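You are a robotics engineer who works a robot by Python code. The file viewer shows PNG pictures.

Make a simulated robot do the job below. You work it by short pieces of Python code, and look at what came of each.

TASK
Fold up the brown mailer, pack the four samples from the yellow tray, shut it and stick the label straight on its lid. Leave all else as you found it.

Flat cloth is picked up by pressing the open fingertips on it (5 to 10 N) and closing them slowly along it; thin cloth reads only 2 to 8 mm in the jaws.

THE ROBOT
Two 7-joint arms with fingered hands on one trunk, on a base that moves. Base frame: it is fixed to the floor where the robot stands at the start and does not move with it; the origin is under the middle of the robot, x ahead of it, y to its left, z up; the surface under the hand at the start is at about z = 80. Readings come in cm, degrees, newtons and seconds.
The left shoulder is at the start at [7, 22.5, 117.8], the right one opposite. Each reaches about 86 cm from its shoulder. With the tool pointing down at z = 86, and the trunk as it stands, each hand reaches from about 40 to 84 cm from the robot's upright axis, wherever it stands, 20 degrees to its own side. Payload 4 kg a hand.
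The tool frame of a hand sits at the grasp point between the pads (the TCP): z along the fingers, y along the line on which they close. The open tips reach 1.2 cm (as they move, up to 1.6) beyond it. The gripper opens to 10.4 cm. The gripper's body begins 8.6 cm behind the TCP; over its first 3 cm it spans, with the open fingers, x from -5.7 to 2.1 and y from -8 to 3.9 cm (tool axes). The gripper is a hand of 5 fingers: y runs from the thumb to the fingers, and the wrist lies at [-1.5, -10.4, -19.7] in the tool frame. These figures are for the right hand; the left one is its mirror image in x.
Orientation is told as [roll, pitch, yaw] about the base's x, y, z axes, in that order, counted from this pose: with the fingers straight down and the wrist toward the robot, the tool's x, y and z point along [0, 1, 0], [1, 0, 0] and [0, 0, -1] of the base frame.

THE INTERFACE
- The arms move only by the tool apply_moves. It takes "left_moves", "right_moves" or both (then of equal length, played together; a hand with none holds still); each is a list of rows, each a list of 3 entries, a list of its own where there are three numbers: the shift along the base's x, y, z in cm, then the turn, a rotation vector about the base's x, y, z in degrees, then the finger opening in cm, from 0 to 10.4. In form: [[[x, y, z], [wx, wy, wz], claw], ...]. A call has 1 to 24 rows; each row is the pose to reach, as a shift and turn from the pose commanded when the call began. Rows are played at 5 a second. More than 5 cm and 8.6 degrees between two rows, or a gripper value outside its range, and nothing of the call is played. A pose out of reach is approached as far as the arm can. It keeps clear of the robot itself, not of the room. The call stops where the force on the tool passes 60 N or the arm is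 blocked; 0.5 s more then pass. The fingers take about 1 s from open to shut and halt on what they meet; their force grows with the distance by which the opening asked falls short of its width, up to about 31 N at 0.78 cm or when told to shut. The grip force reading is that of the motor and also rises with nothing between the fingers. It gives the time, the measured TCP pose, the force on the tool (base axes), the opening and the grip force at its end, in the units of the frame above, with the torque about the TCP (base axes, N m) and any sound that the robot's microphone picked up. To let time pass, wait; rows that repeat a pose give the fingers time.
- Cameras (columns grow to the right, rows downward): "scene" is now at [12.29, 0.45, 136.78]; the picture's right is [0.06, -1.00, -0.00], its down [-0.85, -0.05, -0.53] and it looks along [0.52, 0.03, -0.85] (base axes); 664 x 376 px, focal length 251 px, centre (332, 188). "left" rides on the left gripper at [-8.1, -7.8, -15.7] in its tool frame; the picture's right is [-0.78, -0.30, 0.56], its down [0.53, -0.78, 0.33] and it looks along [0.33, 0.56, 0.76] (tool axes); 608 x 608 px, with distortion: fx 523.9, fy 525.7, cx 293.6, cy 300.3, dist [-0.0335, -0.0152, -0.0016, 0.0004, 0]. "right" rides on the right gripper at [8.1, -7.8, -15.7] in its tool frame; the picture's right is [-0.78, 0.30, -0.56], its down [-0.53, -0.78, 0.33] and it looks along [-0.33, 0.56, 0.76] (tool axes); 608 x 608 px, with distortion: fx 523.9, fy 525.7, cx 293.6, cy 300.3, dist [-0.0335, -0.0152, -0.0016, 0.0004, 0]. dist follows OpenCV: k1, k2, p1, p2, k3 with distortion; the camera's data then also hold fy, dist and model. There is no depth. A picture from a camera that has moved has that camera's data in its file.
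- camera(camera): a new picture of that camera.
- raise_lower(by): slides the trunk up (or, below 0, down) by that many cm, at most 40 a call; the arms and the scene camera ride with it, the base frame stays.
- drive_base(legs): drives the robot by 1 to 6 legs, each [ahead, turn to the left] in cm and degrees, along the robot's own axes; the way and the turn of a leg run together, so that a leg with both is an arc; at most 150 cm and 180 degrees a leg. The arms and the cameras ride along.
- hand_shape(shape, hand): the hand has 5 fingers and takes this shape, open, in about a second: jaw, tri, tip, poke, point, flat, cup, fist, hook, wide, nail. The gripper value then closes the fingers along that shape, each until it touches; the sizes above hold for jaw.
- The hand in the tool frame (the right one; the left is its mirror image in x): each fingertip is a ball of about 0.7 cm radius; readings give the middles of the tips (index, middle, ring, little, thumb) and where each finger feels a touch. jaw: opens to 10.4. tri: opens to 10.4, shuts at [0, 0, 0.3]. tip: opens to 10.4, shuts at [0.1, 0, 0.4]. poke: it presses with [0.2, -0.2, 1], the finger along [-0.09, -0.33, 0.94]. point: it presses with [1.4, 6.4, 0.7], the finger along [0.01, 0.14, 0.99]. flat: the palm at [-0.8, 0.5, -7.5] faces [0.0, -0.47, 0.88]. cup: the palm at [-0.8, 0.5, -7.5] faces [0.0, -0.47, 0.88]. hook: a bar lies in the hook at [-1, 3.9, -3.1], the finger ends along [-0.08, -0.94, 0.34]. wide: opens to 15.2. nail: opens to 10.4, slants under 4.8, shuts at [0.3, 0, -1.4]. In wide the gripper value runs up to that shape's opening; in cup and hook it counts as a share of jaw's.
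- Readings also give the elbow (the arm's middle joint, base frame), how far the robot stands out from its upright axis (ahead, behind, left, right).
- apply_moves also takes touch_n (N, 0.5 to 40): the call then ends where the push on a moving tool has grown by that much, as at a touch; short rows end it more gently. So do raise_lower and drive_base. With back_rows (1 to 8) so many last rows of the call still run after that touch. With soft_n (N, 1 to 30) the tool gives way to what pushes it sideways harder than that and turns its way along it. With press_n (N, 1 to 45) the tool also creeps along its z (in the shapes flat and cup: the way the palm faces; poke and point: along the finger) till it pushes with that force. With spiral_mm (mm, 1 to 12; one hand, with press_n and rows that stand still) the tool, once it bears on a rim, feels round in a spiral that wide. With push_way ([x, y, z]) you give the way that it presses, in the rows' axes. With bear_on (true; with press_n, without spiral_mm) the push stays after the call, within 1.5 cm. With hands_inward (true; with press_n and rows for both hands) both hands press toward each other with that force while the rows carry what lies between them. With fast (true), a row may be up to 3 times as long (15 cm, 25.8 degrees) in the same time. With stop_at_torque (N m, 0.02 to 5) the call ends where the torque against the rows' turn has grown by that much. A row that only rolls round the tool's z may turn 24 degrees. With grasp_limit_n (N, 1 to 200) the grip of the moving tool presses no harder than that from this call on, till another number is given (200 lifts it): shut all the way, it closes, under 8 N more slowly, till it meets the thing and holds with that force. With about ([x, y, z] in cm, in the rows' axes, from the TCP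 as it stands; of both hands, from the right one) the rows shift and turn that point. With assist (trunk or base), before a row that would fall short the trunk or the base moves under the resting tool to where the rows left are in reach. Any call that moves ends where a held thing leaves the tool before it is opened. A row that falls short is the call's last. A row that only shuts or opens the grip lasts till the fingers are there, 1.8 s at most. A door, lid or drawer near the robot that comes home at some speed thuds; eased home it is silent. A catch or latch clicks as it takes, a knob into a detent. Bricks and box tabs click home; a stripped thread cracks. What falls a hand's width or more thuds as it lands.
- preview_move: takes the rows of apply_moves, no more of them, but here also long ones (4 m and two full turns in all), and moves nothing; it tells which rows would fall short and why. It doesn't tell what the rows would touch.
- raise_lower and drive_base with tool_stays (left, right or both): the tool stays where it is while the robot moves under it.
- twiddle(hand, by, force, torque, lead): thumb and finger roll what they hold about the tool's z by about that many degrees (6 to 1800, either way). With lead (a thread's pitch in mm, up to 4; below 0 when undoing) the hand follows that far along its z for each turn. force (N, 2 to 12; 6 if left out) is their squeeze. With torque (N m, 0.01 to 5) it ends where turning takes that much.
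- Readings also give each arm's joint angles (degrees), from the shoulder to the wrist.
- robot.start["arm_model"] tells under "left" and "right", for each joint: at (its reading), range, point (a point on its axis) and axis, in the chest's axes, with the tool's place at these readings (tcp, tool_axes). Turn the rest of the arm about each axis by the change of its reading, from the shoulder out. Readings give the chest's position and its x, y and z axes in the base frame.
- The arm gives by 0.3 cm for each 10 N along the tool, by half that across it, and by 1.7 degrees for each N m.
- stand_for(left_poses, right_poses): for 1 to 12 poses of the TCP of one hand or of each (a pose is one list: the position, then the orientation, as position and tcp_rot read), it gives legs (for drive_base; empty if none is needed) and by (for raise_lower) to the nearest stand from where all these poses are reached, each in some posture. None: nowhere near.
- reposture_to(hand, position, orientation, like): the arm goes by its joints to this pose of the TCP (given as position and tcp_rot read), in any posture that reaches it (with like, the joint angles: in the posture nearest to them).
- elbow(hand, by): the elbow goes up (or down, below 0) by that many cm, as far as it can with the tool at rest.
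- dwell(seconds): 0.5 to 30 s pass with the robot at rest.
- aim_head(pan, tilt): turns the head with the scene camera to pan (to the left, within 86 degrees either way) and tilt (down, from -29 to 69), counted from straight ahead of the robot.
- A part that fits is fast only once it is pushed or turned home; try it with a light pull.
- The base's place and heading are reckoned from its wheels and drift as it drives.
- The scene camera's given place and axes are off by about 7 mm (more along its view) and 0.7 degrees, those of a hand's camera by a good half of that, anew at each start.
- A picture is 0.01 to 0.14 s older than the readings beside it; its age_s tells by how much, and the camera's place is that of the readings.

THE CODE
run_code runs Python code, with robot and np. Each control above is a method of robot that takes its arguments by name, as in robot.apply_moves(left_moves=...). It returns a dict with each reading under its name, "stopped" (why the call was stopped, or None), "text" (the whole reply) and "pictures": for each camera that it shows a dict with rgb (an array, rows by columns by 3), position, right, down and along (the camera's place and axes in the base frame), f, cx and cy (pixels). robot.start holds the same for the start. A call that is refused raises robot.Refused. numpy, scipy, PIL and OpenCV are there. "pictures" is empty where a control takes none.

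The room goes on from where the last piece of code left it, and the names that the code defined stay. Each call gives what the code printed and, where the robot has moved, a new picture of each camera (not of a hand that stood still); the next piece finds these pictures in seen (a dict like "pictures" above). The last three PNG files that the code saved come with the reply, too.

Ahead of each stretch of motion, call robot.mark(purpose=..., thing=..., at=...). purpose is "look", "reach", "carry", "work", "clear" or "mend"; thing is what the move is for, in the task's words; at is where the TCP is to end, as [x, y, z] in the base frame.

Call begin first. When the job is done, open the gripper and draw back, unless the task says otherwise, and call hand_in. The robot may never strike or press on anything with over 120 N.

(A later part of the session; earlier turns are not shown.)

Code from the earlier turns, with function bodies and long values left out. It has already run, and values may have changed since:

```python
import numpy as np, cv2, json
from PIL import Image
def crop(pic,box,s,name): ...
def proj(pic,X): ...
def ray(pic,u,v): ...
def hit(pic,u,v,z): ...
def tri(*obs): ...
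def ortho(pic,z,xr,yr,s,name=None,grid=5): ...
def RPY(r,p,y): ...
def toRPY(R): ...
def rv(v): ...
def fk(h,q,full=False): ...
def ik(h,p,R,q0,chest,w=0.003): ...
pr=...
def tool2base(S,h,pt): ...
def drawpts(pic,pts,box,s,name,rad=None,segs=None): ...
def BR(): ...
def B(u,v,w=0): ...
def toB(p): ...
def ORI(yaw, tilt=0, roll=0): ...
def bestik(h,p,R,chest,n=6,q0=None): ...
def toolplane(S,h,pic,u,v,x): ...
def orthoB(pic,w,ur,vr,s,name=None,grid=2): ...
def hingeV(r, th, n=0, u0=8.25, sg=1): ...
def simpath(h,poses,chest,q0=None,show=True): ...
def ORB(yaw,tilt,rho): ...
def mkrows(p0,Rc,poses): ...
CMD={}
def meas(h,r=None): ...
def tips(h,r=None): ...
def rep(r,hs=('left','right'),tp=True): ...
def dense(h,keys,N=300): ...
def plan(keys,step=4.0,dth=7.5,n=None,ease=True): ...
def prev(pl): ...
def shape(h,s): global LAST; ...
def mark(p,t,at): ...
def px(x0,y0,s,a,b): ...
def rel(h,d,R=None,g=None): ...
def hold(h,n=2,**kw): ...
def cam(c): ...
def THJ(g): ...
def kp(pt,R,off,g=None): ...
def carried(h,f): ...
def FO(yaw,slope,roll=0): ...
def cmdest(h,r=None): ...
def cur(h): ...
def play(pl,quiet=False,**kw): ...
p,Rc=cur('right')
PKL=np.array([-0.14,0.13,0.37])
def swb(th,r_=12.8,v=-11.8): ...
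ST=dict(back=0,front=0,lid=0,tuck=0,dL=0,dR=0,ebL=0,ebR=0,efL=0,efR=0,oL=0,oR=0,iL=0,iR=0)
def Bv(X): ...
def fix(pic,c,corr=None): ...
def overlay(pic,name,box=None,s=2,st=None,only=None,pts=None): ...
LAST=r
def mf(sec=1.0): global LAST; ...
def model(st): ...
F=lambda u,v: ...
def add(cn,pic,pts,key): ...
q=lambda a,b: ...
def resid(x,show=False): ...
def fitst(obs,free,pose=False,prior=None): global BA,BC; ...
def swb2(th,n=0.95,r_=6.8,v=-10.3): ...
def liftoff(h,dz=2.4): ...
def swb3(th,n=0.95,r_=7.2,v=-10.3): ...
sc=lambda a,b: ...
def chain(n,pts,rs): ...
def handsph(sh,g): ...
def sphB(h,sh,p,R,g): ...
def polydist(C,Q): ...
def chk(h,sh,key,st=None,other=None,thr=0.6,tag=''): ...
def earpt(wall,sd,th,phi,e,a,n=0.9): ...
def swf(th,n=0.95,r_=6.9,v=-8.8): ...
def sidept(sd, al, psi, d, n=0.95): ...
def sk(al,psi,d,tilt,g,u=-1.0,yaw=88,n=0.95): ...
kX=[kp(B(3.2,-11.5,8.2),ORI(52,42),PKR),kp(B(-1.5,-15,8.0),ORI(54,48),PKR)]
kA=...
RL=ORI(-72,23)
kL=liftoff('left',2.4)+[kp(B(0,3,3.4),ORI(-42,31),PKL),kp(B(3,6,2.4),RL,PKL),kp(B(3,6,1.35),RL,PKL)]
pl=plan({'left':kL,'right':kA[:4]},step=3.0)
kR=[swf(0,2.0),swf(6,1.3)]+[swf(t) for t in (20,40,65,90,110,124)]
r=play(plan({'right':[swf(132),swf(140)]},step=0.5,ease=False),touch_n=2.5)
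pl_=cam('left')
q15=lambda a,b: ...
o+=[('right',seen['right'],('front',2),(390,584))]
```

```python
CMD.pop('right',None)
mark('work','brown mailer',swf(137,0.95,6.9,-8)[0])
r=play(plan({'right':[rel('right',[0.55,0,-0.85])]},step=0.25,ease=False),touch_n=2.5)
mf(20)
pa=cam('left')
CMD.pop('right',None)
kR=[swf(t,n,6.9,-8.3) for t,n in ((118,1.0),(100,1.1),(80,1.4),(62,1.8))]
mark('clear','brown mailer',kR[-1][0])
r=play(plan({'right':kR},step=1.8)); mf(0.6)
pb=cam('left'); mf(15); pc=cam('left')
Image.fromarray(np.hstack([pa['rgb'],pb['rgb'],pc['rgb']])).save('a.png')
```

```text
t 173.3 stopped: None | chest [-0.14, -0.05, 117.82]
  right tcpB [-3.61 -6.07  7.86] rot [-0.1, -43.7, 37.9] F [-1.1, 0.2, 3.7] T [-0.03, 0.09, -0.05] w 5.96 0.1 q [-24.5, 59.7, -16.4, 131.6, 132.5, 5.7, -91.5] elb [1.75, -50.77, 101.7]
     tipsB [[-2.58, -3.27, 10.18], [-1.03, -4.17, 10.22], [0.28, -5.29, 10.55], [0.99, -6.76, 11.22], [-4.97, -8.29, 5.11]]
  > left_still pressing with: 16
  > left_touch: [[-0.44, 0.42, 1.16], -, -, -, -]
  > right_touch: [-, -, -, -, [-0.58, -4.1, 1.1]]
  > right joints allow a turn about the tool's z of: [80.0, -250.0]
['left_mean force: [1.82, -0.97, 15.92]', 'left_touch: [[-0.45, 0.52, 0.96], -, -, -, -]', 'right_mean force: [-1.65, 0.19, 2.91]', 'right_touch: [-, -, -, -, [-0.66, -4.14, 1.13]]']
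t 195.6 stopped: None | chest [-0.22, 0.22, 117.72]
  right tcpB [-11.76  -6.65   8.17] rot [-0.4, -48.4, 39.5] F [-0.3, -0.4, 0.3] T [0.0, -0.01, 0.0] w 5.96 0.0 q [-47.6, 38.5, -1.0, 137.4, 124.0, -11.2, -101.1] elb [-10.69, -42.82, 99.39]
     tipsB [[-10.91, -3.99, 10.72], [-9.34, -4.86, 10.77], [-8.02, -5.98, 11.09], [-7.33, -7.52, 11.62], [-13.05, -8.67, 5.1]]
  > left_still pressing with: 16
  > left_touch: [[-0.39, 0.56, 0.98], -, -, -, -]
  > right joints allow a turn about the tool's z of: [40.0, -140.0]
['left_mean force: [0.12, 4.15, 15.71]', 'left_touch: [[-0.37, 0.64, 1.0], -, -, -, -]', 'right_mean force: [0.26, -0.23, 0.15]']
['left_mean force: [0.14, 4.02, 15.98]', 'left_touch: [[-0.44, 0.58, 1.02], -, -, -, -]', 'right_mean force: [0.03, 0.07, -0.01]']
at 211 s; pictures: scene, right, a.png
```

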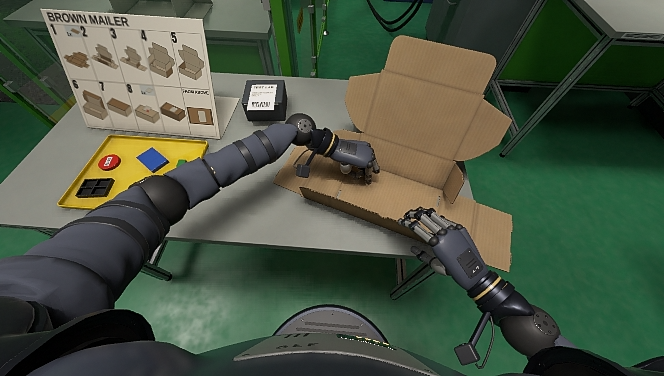

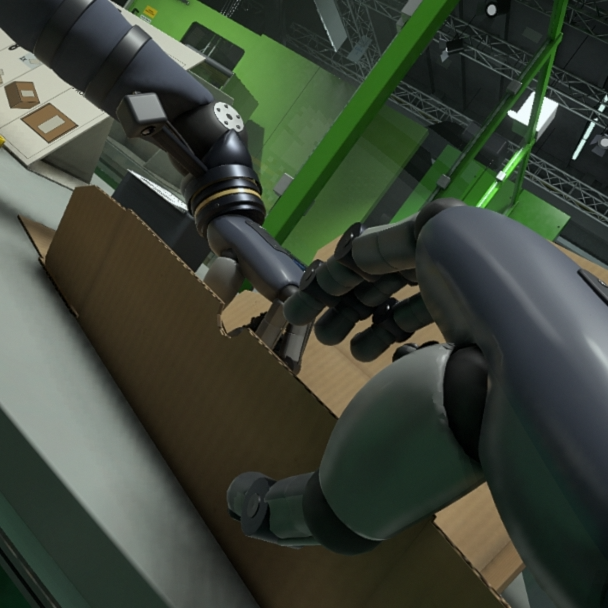

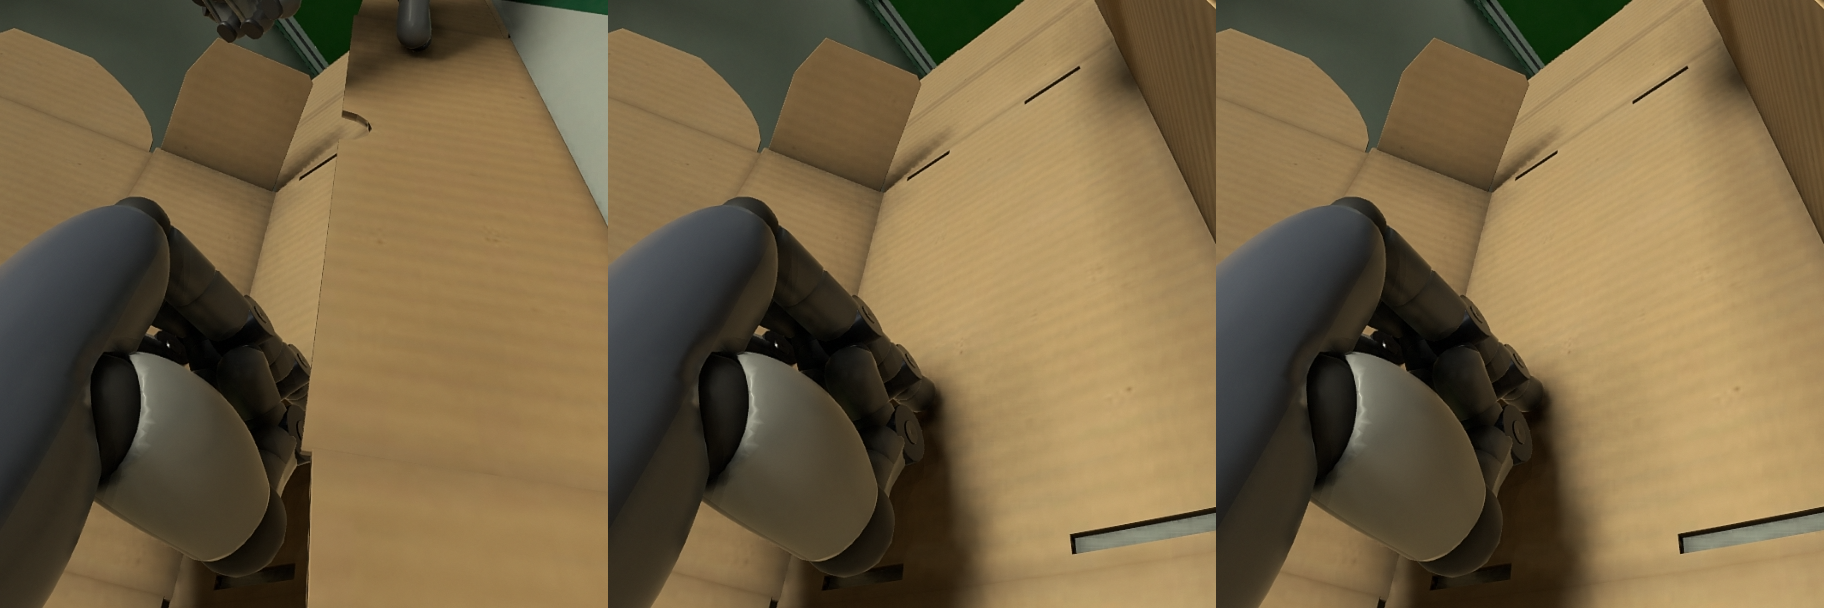

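```python
ST['front']=75
o=[('left',pc,X,uv) for X,uv in [(('ebR',3),(218,39)),(('ebR',4),(310,74)),(('ebR',0),(275,191)),(('dR',6),(15,29)),(('dR',0),(153,150)),(F(6.05,-12),(300,180)),(F(-6.05,-12),(472,67)),(F(-2.7,11.8),(462,535))]]
o+=[('right',seen['right'],X,uv) for X,uv in [(('front',2),(435,514)),(('efL',3),(75,187)),(('efL',2),(94,186)),(('iL',2),(18,216))]]
o+=[('scene',seen['scene'],X,uv) for X,uv in [(('dR',6),(512,113)),(('iR',2),(510,271)),(('iR',1),(512,215)),(('efL',3),(300,189))]]
fitst(o,['back','lid','ebR','front'],True)
overlay(fix(seen['right'],'right'),'c.png',None,1.5)
overlay(fix(seen['scene'],'scene'),'a.png',(260,20,540,300),3.5)
```

```text
{'back': np.float64(60.1), 'lid': np.float64(0.5), 'ebR': np.float64(75.4), 'front': np.float64(76.1)} [ 45.63 -12.33  80.  ] -18.81 res 7.3 1.73
at 211 s; pictures: c.png, a.png
```

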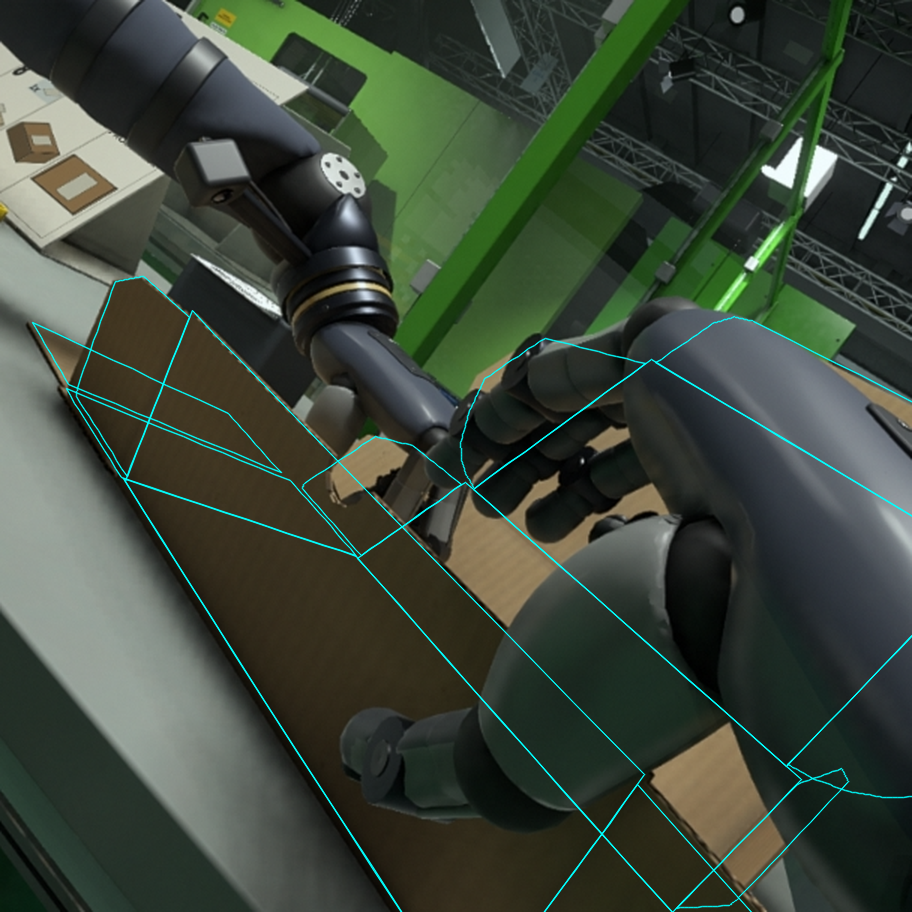

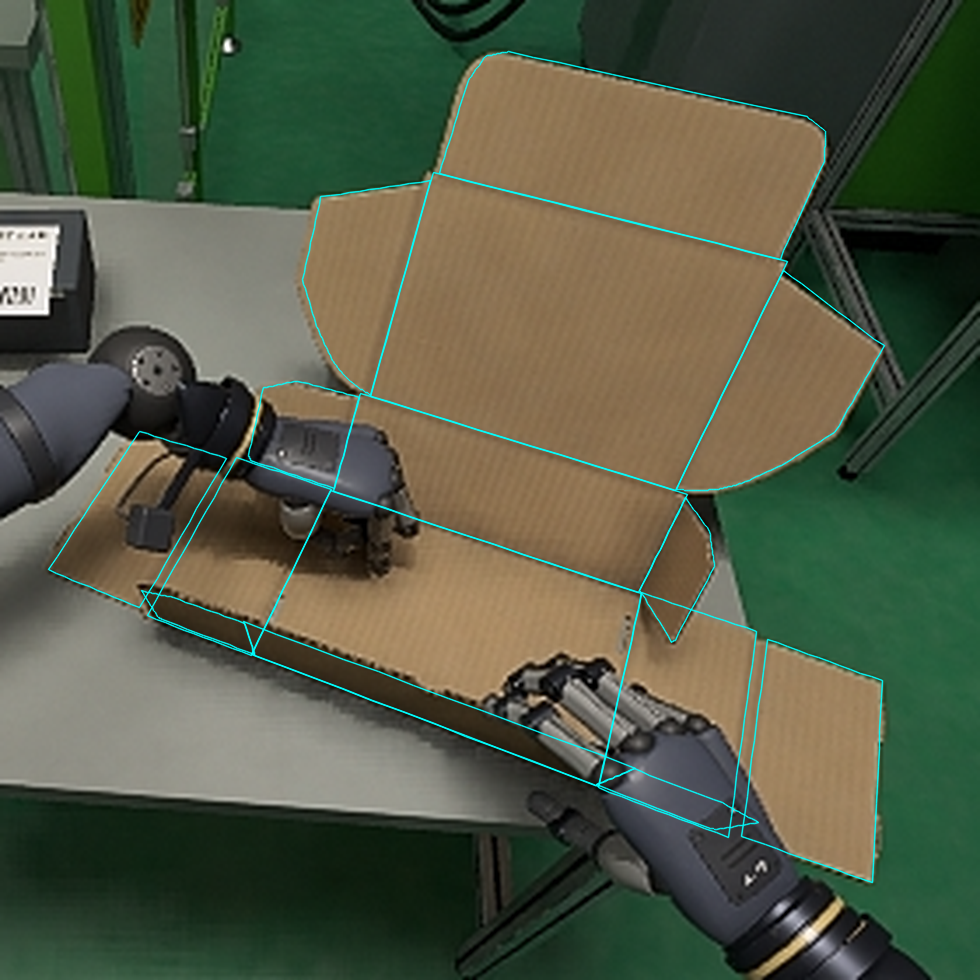

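```python
ST.update(ebR=72); oL=('poke',*meas('left'),0)
EF=[(0,76,58,50,6.0,4.0,1.7),(0,78,60,50,6.0,3.8,1.0),(25,84,66,50,6.0,3.8,.95),(55,83,74,50,6.0,3.8,.95),(90,76,84,48,6.0,3.8,.95),(122,70,92,46,6,3.8,.95)]
kF=[kp(earpt('front','R',th,phi,e,a,n),ORI(yaw,tilt),THJ(7),7) for phi,th,yaw,tilt,e,a,n in EF]
for k,E in zip(kF,EF): chk('right','jaw',k,dict(front=E[1],efR=E[0]),oL,tag=str(E[0])+str(toB(k[0]+k[1]@THJ(7)).round(1)))
kB=[kp(B(-1.2,-15.5,4.8),ORI(90,50),THJ(7),7),kp(B(-1,-24,3.2),ORI(88,54),THJ(5),5),kp(B(-1,-31.6,1.6),ORI(88,56),THJ(4),4),kp(B(-1,-31.8,-1.6),ORI(88,56),THJ(4),4),sk(0,0,6.3,56,4,n=2.2)]
for i,k in enumerate(kB): chk('right','jaw',k,dict(efR=70),oL,tag='b%d'%i)
kS=[sk(8,3,6.0,55,4,n=1.7),sk(30,12,5.8,52,4,n=1.3),sk(55,18,5.6,50,4),sk(75,22,5.5,48,4),sk(90,28,5.5,46,4)]
for k,(a,b) in zip(kS,[(8,3),(30,12),(55,18),(75,22),(90,28)]): chk('right','jaw',k,dict(efR=90,ebR=90,oR=a,iR=b),oL,tag='s%d'%a)
prev(plan({'right':kF+kB+kS}));
```

```text
0[-10.9 -18.4   3.7] 
0[-10.  -18.4   3.7] efR/th 0.4; efR/thtip 0.3
25[ -7.  -18.2   4.2] efR/th 0.5; efR/thtip 0.2
55[ -4.4 -16.6   4.5] efR/th 0.6; efR/thtip 0.2
90[ -3.3 -13.3   5.4] efR/thtip 0.2
122[ -4.3 -10.    5.7] efR/thtip 0.2
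b0 efR/th 0.5; efR/thtip 0.2
b1 
b2 
b3 
b4 iR/th 0.1
s8 iR/th 0.0
s30 iR/thtip 0.6
s55 iR/th 0.6; iR/thtip 0.2
s75 iR/thtip 0.2
s90 iR/thtip 0.2
24 rows; every row is in reach
at 211 s; pictures: scene
```

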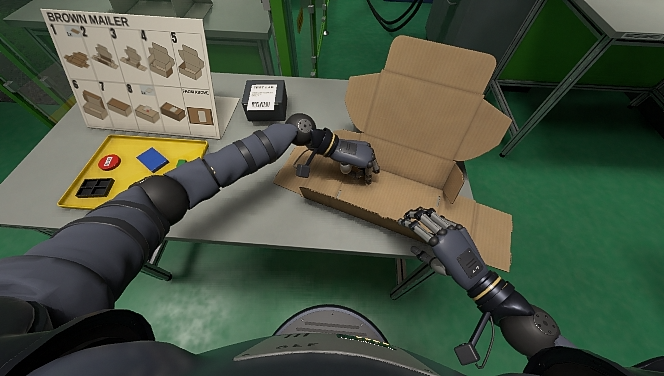

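```python
import inspect, time
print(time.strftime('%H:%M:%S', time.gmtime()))
for nm in ['kF','kB','kS']:
    print(nm)
    for k in globals()[nm]:
        print('  ', np.round(toB(k[0]),2), np.round(RPY(k[1]),1), k[2])
print(ST)
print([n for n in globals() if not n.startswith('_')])
p=cam('scene')
overlay(fix(p,'scene'),'s.png',None,2) if False else None
from PIL import Image
Image.fromarray(p['rgb']).resize((1328,752),Image.LANCZOS).save('s.png')
pr=cam('right'); Image.fromarray(pr['rgb']).save('r.png')
pl_=cam('left'); Image.fromarray(pl_['rgb']).save('l.png')
```

```text
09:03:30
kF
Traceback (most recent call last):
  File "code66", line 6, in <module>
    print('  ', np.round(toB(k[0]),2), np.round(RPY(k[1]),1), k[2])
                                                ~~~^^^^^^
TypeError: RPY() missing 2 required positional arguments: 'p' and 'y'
at 211 s; pictures: none, as the robot has not moved
```

```python
for nm in ['kF','kB','kS']:
    print(nm)
    for k in globals()[nm]:
        print('  ', np.round(toB(k[0]),2), np.round(k[1][:,2],2), k[2])
print(ST)
import types
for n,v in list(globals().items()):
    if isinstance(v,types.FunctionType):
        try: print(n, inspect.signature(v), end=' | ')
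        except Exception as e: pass
from PIL import Image
p=cam('scene')
Image.fromarray(p['rgb']).resize((1328,752),Image.LANCZOS).save('s.png')
pr=cam('right'); Image.fromarray(pr['rgb']).save('r.png')
pl_=cam('left'); Image.fromarray(pl_['rgb']).save('l.png')
```

```text
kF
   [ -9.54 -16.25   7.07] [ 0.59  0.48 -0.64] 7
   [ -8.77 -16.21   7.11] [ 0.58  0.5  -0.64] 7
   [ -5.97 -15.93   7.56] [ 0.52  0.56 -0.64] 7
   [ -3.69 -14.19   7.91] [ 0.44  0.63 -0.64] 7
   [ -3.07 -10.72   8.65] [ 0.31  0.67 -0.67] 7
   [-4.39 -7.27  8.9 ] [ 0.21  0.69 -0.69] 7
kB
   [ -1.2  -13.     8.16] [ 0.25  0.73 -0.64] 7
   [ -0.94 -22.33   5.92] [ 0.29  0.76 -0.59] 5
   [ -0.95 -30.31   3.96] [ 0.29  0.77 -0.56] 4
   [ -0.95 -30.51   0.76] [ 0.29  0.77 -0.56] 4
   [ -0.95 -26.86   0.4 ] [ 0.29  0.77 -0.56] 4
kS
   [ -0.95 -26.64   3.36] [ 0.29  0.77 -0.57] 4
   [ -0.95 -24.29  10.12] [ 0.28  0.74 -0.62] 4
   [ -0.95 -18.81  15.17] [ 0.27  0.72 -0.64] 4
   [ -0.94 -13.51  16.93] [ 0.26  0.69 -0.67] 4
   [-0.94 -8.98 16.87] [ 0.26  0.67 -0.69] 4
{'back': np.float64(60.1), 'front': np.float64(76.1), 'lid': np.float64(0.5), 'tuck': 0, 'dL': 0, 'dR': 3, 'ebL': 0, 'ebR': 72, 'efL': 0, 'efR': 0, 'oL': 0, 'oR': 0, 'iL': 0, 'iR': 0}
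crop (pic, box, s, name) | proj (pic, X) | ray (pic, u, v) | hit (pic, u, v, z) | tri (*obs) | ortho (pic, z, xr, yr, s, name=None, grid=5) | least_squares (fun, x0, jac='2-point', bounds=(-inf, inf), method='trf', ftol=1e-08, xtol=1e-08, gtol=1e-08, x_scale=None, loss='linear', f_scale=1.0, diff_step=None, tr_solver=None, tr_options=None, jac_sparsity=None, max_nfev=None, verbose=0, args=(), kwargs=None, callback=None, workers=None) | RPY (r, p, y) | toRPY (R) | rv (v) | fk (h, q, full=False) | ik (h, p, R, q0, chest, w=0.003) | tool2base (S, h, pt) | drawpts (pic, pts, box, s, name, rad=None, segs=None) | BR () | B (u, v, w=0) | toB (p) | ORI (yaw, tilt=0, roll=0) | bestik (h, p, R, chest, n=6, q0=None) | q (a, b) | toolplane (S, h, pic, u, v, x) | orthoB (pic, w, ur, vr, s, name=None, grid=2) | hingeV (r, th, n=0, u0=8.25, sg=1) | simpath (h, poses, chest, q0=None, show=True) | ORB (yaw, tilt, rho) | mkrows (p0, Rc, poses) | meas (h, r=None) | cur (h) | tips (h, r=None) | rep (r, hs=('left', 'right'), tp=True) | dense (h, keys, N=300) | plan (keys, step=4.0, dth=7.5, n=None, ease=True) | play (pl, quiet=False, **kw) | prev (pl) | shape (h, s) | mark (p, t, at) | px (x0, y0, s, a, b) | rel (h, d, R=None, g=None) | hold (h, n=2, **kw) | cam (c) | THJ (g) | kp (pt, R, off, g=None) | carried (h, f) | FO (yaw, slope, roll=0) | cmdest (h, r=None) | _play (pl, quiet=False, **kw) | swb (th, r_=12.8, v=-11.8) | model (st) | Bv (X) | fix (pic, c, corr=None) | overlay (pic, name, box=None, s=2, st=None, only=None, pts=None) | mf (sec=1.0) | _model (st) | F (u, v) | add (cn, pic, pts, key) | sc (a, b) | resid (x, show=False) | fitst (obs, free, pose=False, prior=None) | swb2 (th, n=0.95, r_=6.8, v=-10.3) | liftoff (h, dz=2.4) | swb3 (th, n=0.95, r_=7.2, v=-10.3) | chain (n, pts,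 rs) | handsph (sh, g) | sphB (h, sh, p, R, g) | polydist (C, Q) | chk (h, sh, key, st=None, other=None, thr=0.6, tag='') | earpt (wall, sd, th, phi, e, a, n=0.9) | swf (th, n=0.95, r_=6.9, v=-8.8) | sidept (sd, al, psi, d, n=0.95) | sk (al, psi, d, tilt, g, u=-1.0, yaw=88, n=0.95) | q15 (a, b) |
at 211 s; pictures: s.png, r.png, l.png
```

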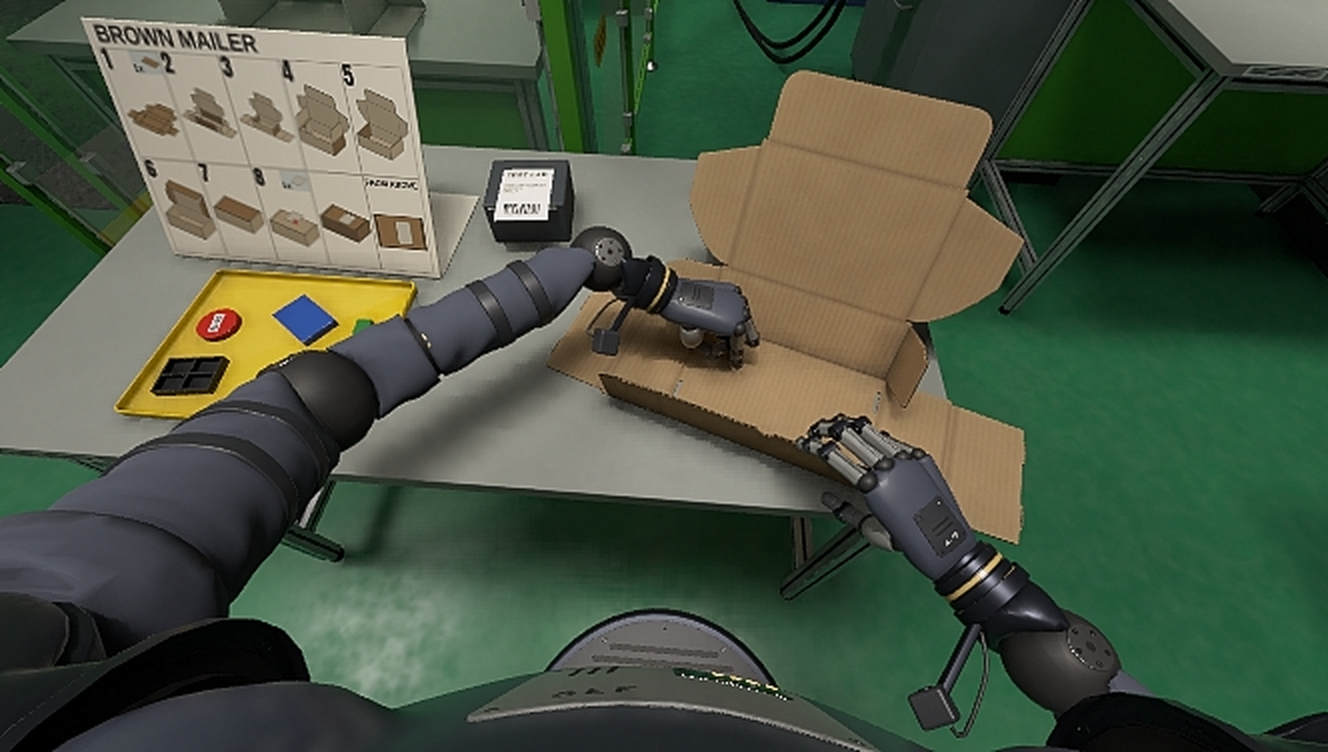

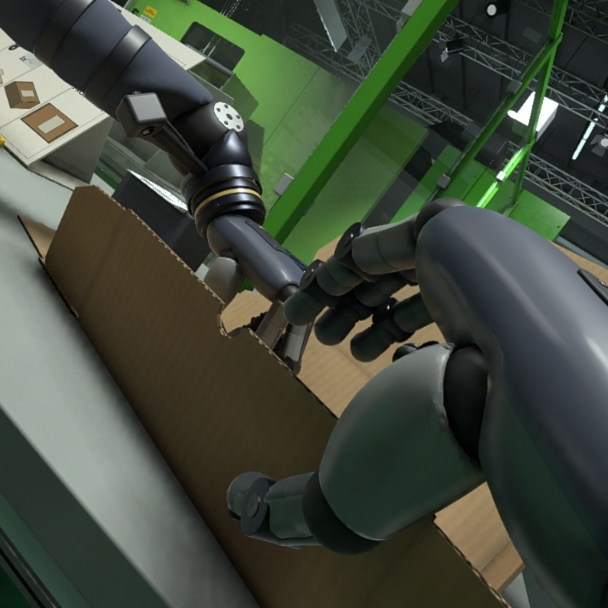

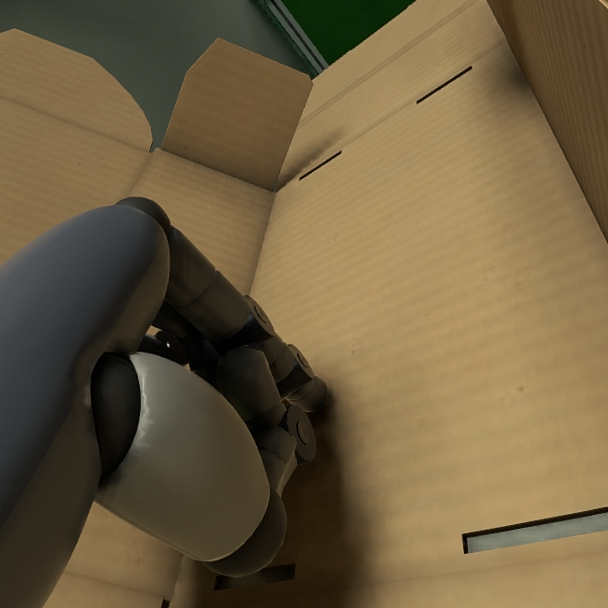

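```python
mark('work','brown mailer: fold front right ear in',kF[-1][0])
pl=plan({'right':kF},step=3.0)
r=play(pl,touch_n=None) if False else play(pl)
print(mf(1.5))
```

```text
t 213.7 stopped: None | chest [-0.22, 0.2, 117.65]
  right tcpB [-4.3  -7.11  9.09] rot [0.0, -45.7, 73.1] F [-0.8, -0.6, -0.2] T [-0.02, -0.03, -0.04] w 7.15 0.0 q [-10.3, 54.1, -8.2, 112.0, 133.0, -50.6, -87.9] elb [5.52, -49.22, 98.26]
     tipsB [[-4.98, -4.0, 11.81], [-3.31, -3.93, 11.75], [-1.6, -3.97, 12.1], [-0.15, -4.81, 13.15], [-4.14, -9.96, 5.8]]
  > left_still pressing with: 16
  > left_touch: [[-0.43, 0.58, 1.04], -, -, -, -]
  > right_touch: [-, -, -, -, [0.36, -3.89, 0.82]]
  > right joints allow a turn about the tool's z of: [70.0, -140.0]
['left_mean force: [0.1, 3.67, 15.8]', 'left_touch: [[-0.41, 0.64, 0.98], -, -, -, -]', 'right_mean force: [-0.22, -0.52, -0.13]', 'right_touch: [-, -, -, -, [0.4, -3.95, 0.79]]']
{'stopped': None, 'text': 'clock: 215.3\nleft_position: [50.17, -6.67, 81.05]\nleft_tcp_rot: [0.3, -22.5, -95.5]\nleft_ft_force: [0.6, 3.4, 15.6]\nleft_mean force: [0.1, 3.67, 15.8]\nleft_still pressing with: 16\nleft_ft_torque: [-0.15, 0.12, 0.0]\nleft_gripper_width: 0.0\nleft_gripper_force: 0.0\nleft_shape: poke\nleft_fingertips: [[-0.19, 0.25, 0.48], [0.93, -0.37, -4.62], [2.48, -0.71, -5.58], [3.62, -0.77, -6.13], [-0.62, -0.31, -4.03]]\nleft_touch: [[-0.41, 0.64, 0.98], -, -, -, -]\nleft_joint angles: [49.0, 20.1, -65.0, 75.7, 104.1, -53.1, -67.6]\nleft_elbow: [31.52, 32.06, 97.75]\nright_position: [39.3, -17.68, 89.13]\nright_tcp_rot: [0.0, -45.8, 73.0]\nright_ft_force: [-0.5, -1.7, 1.5]\nright_mean force: [-0.22, -0.52, -0.13]\nright_ft_torque: [-0.03, 0.02, 0.03]\nright_gripper_width: 7.07\nright_gripper_force: 0.0\nright_shape: jaw\nright_fingertips: [[0.57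, 4.13, 0.34], [-1.1, 4.1, 0.39], [-2.81, 4.28, 0.08], [-4.23, 4.41, -1.29], [0.0, -4.33, 0.29]]\nright_touch: [-, -, -, -, [0.4, -3.95, 0.79]]\nright_joint angles: [-10.4, 54.0, -8.1, 112.0, 133.1, -50.6, -88.0]\nright_elbow: [5.46, -48.8, 98.04]\ntrunk travel left (down, up): [-67.3, 26.7]\nrobot x, y, heading: [0.06, -0.21, -0.1]\nstands out: [58.7, 27.0, 40.1, 56.9]\nchest position: [-0.22, 0.2, 117.65]\nchest axes: [[1.0, 0.0, 0.0015], [0.0, 1.0, -0.0006], [-0.0015, 0.0006, 1.0]]\nhead pan, tilt: [3.6, 58.3]', 'clock': 215.3, 'left_position': [50.17, -6.67, 81.05], 'left_tcp_rot': [0.3, -22.5, -95.5], 'left_ft_force': [0.6, 3.4, 15.6], 'left_mean force': [0.1, 3.67, 15.8], 'left_still pressing with': 16, 'left_ft_torque': [-0.15, 0.12, 0.0], 'left_gripper_width': 0.0, 'left_gripper_force': 0.0, 'left_shape': 'poke', 'left_fingertips': [[-0.19, 0.25, 0.48], [0.93, -0.37, -4.62], [2.48, -0.71, -5.58], [3.62, -0.77, -6.13], [-0.62, -0.31, -4.03]], 'left_touch': [[-0.41, 0.64, 0.98], None, None, None, None], 'left_joint angles': [49.0, 20.1, -65.0, 75.7, 104.1, -53.1, -67.6], 'left_elbow': [31.52, 32.06, 97.75], 'right_position': [39.3, -17.68, 89.13], 'right_tcp_rot': [0.0, -45.8, 73.0], 'right_ft_force': [-0.5, -1.7, 1.5], 'right_mean force': [-0.22, -0.52, -0.13], 'right_ft_torque': [-0.03, 0.02, 0.03], 'right_gripper_width': 7.07, 'right_gripper_force': 0.0, 'right_shape': 'jaw', 'right_fingertips': [[0.57, 4.13, 0.34], [-1.1, 4.1, 0.39], [-2.81, 4.28, 0.08], [-4.23, 4.41, -1.29], [0.0, -4.33, 0.29]], 'right_touch': [None, None, None, None, [0.4, -3.95, 0.79]], 'right_joint angles': [-10.4, 54.0, -8.1, 112.0, 133.1, -50.6, -88.0], 'right_elbow': [5.46, -48.8, 98.04], 'trunk travel left (down, up)': [-67.3, 26.7], 'robot x, y, heading': [0.06, -0.21, -0.1], 'stands out':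 [58.7, 27.0, 40.1, 56.9], 'chest position': [-0.22, 0.2, 117.65], 'chest axes': [[1.0, 0.0, 0.0015], [0.0, 1.0, -0.0006], [-0.0015, 0.0006, 1.0]], 'head pan, tilt': [3.6, 58.3], 'pictures': {}}
at 215 s; pictures: scene, right
```

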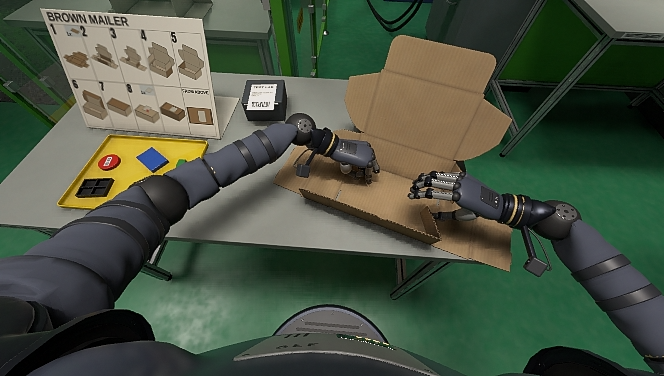

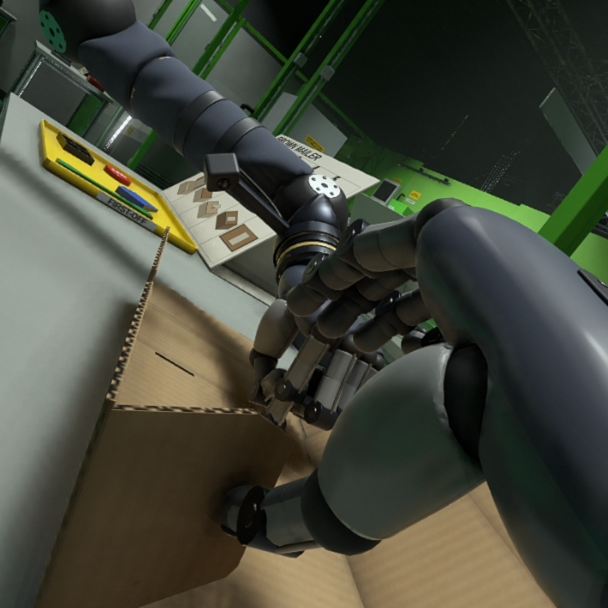

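```python
st=dict(ST); st['efR']=120
ps=fix(cam('scene'),'scene'); overlay(ps,'s.png',(260,20,560,300),4,st=st)
pr=fix(cam('right'),'right'); overlay(pr,'r.png',None,1.5,st=st)
pl_=fix(cam('left'),'left'); overlay(pl_,'l.png',None,1.5,st=st)
```

```text
at 215 s; pictures: s.png, r.png, l.png
```

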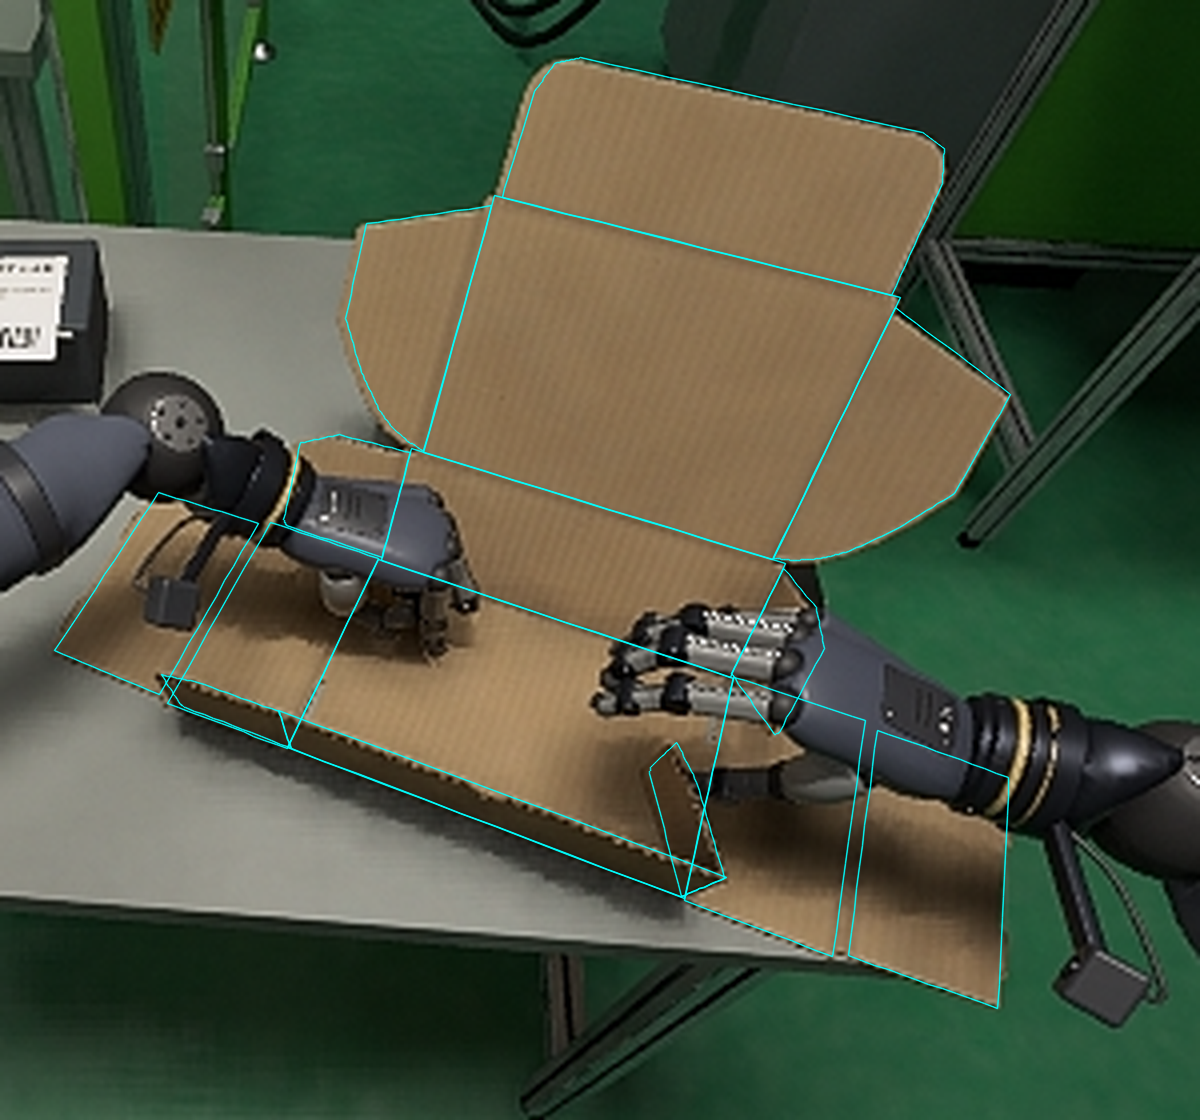

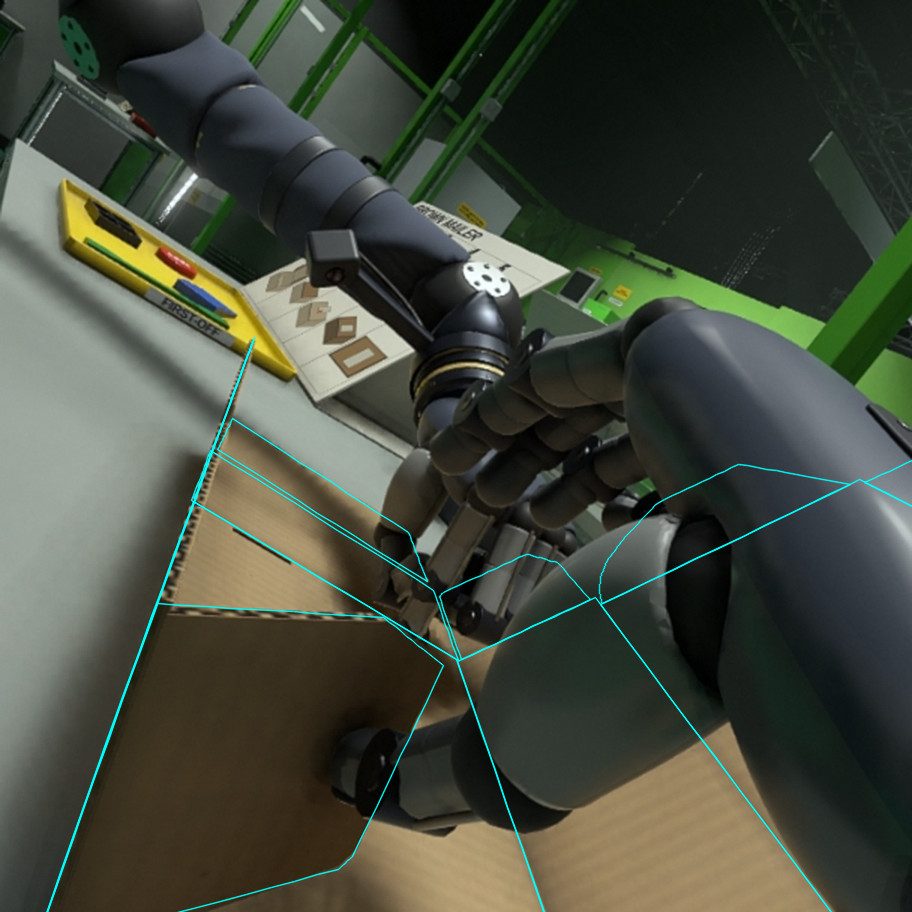

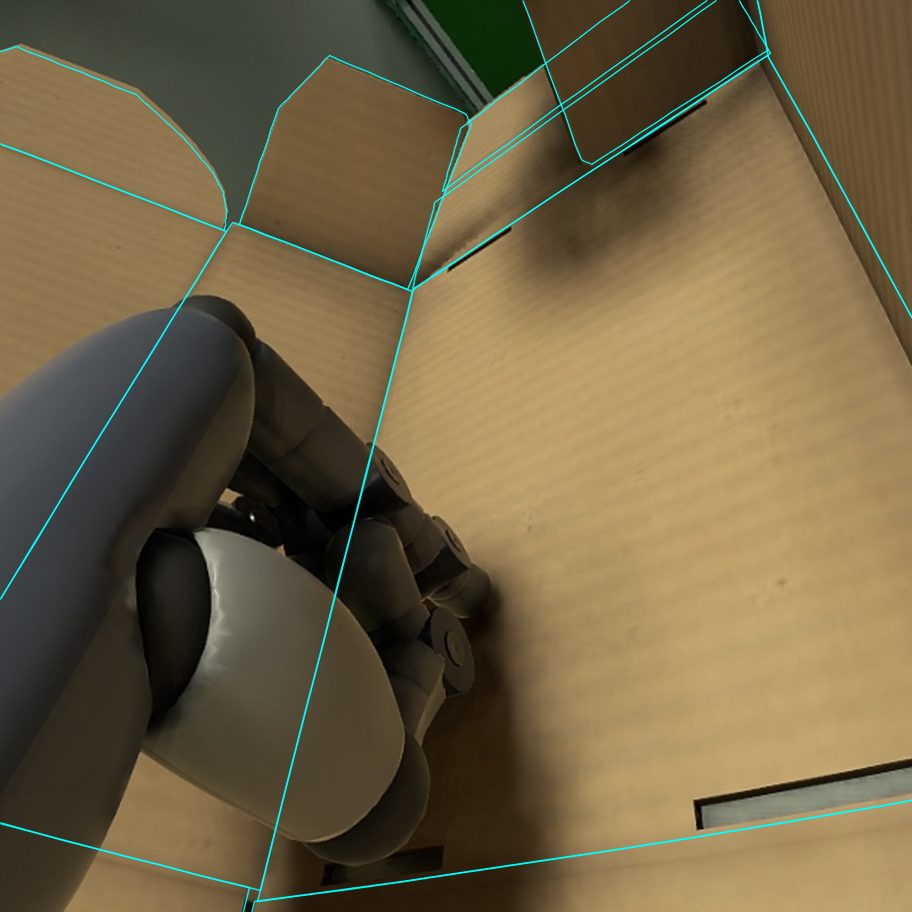

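```python
mark('reach','brown mailer: right side wall',kB[-1][0])
pl=plan({'right':kB},step=3.5)
r=play(pl)
```

```text
t 217.9 stopped: None | chest [-0.21, 0.21, 117.67]
  right tcpB [ -1.06 -26.89   0.33] rot [0.0, -56.3, 69.3] F [-0.6, 0.5, -0.5] T [-0.01, -0.03, 0.01] w 3.98 0.0 q [-11.9, 44.6, 9.5, 67.4, 141.4, -94.2, -110.2] elb [3.99, -45.78, 94.86]
     tipsB [[-1.69, -24.94, 2.35], [0.16, -25.14, 2.4], [1.78, -25.36, 2.48], [3.28, -26.37, 3.48], [-1.06, -28.2, -2.16]]
  > left_still pressing with: 16
  > left_touch: [[-0.38, 0.63, 0.97], -, -, -, -]
  > right joints allow a turn about the tool's z of: [100.0, -70.0]
at 218 s; pictures: scene, right
```

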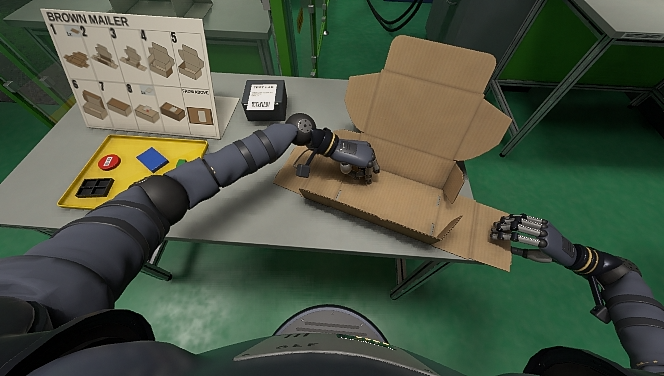

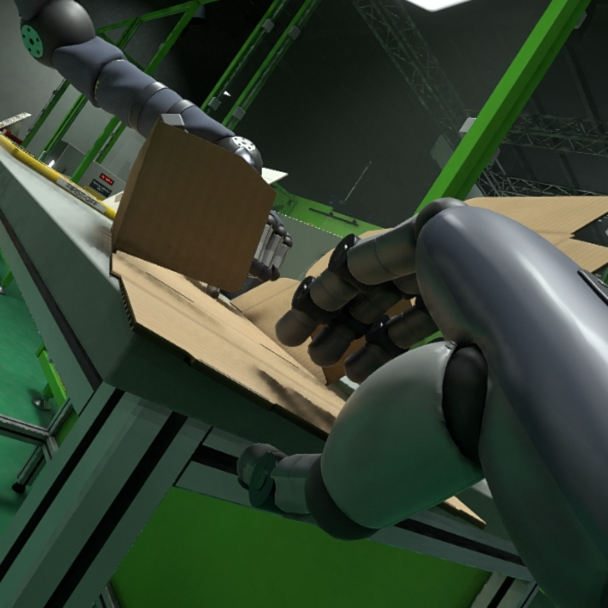

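```python
st=dict(ST); st['efR']=70
ps=fix(cam('scene'),'scene'); overlay(ps,'s.png',(260,20,600,330),3.5,st=st)
pr=fix(cam('right'),'right'); overlay(pr,'r.png',None,1.5,st=st)
pl_=fix(cam('left'),'left'); overlay(pl_,'l.png',None,1.5,st=st)
```

```text
at 218 s; pictures: s.png, r.png, l.png
```

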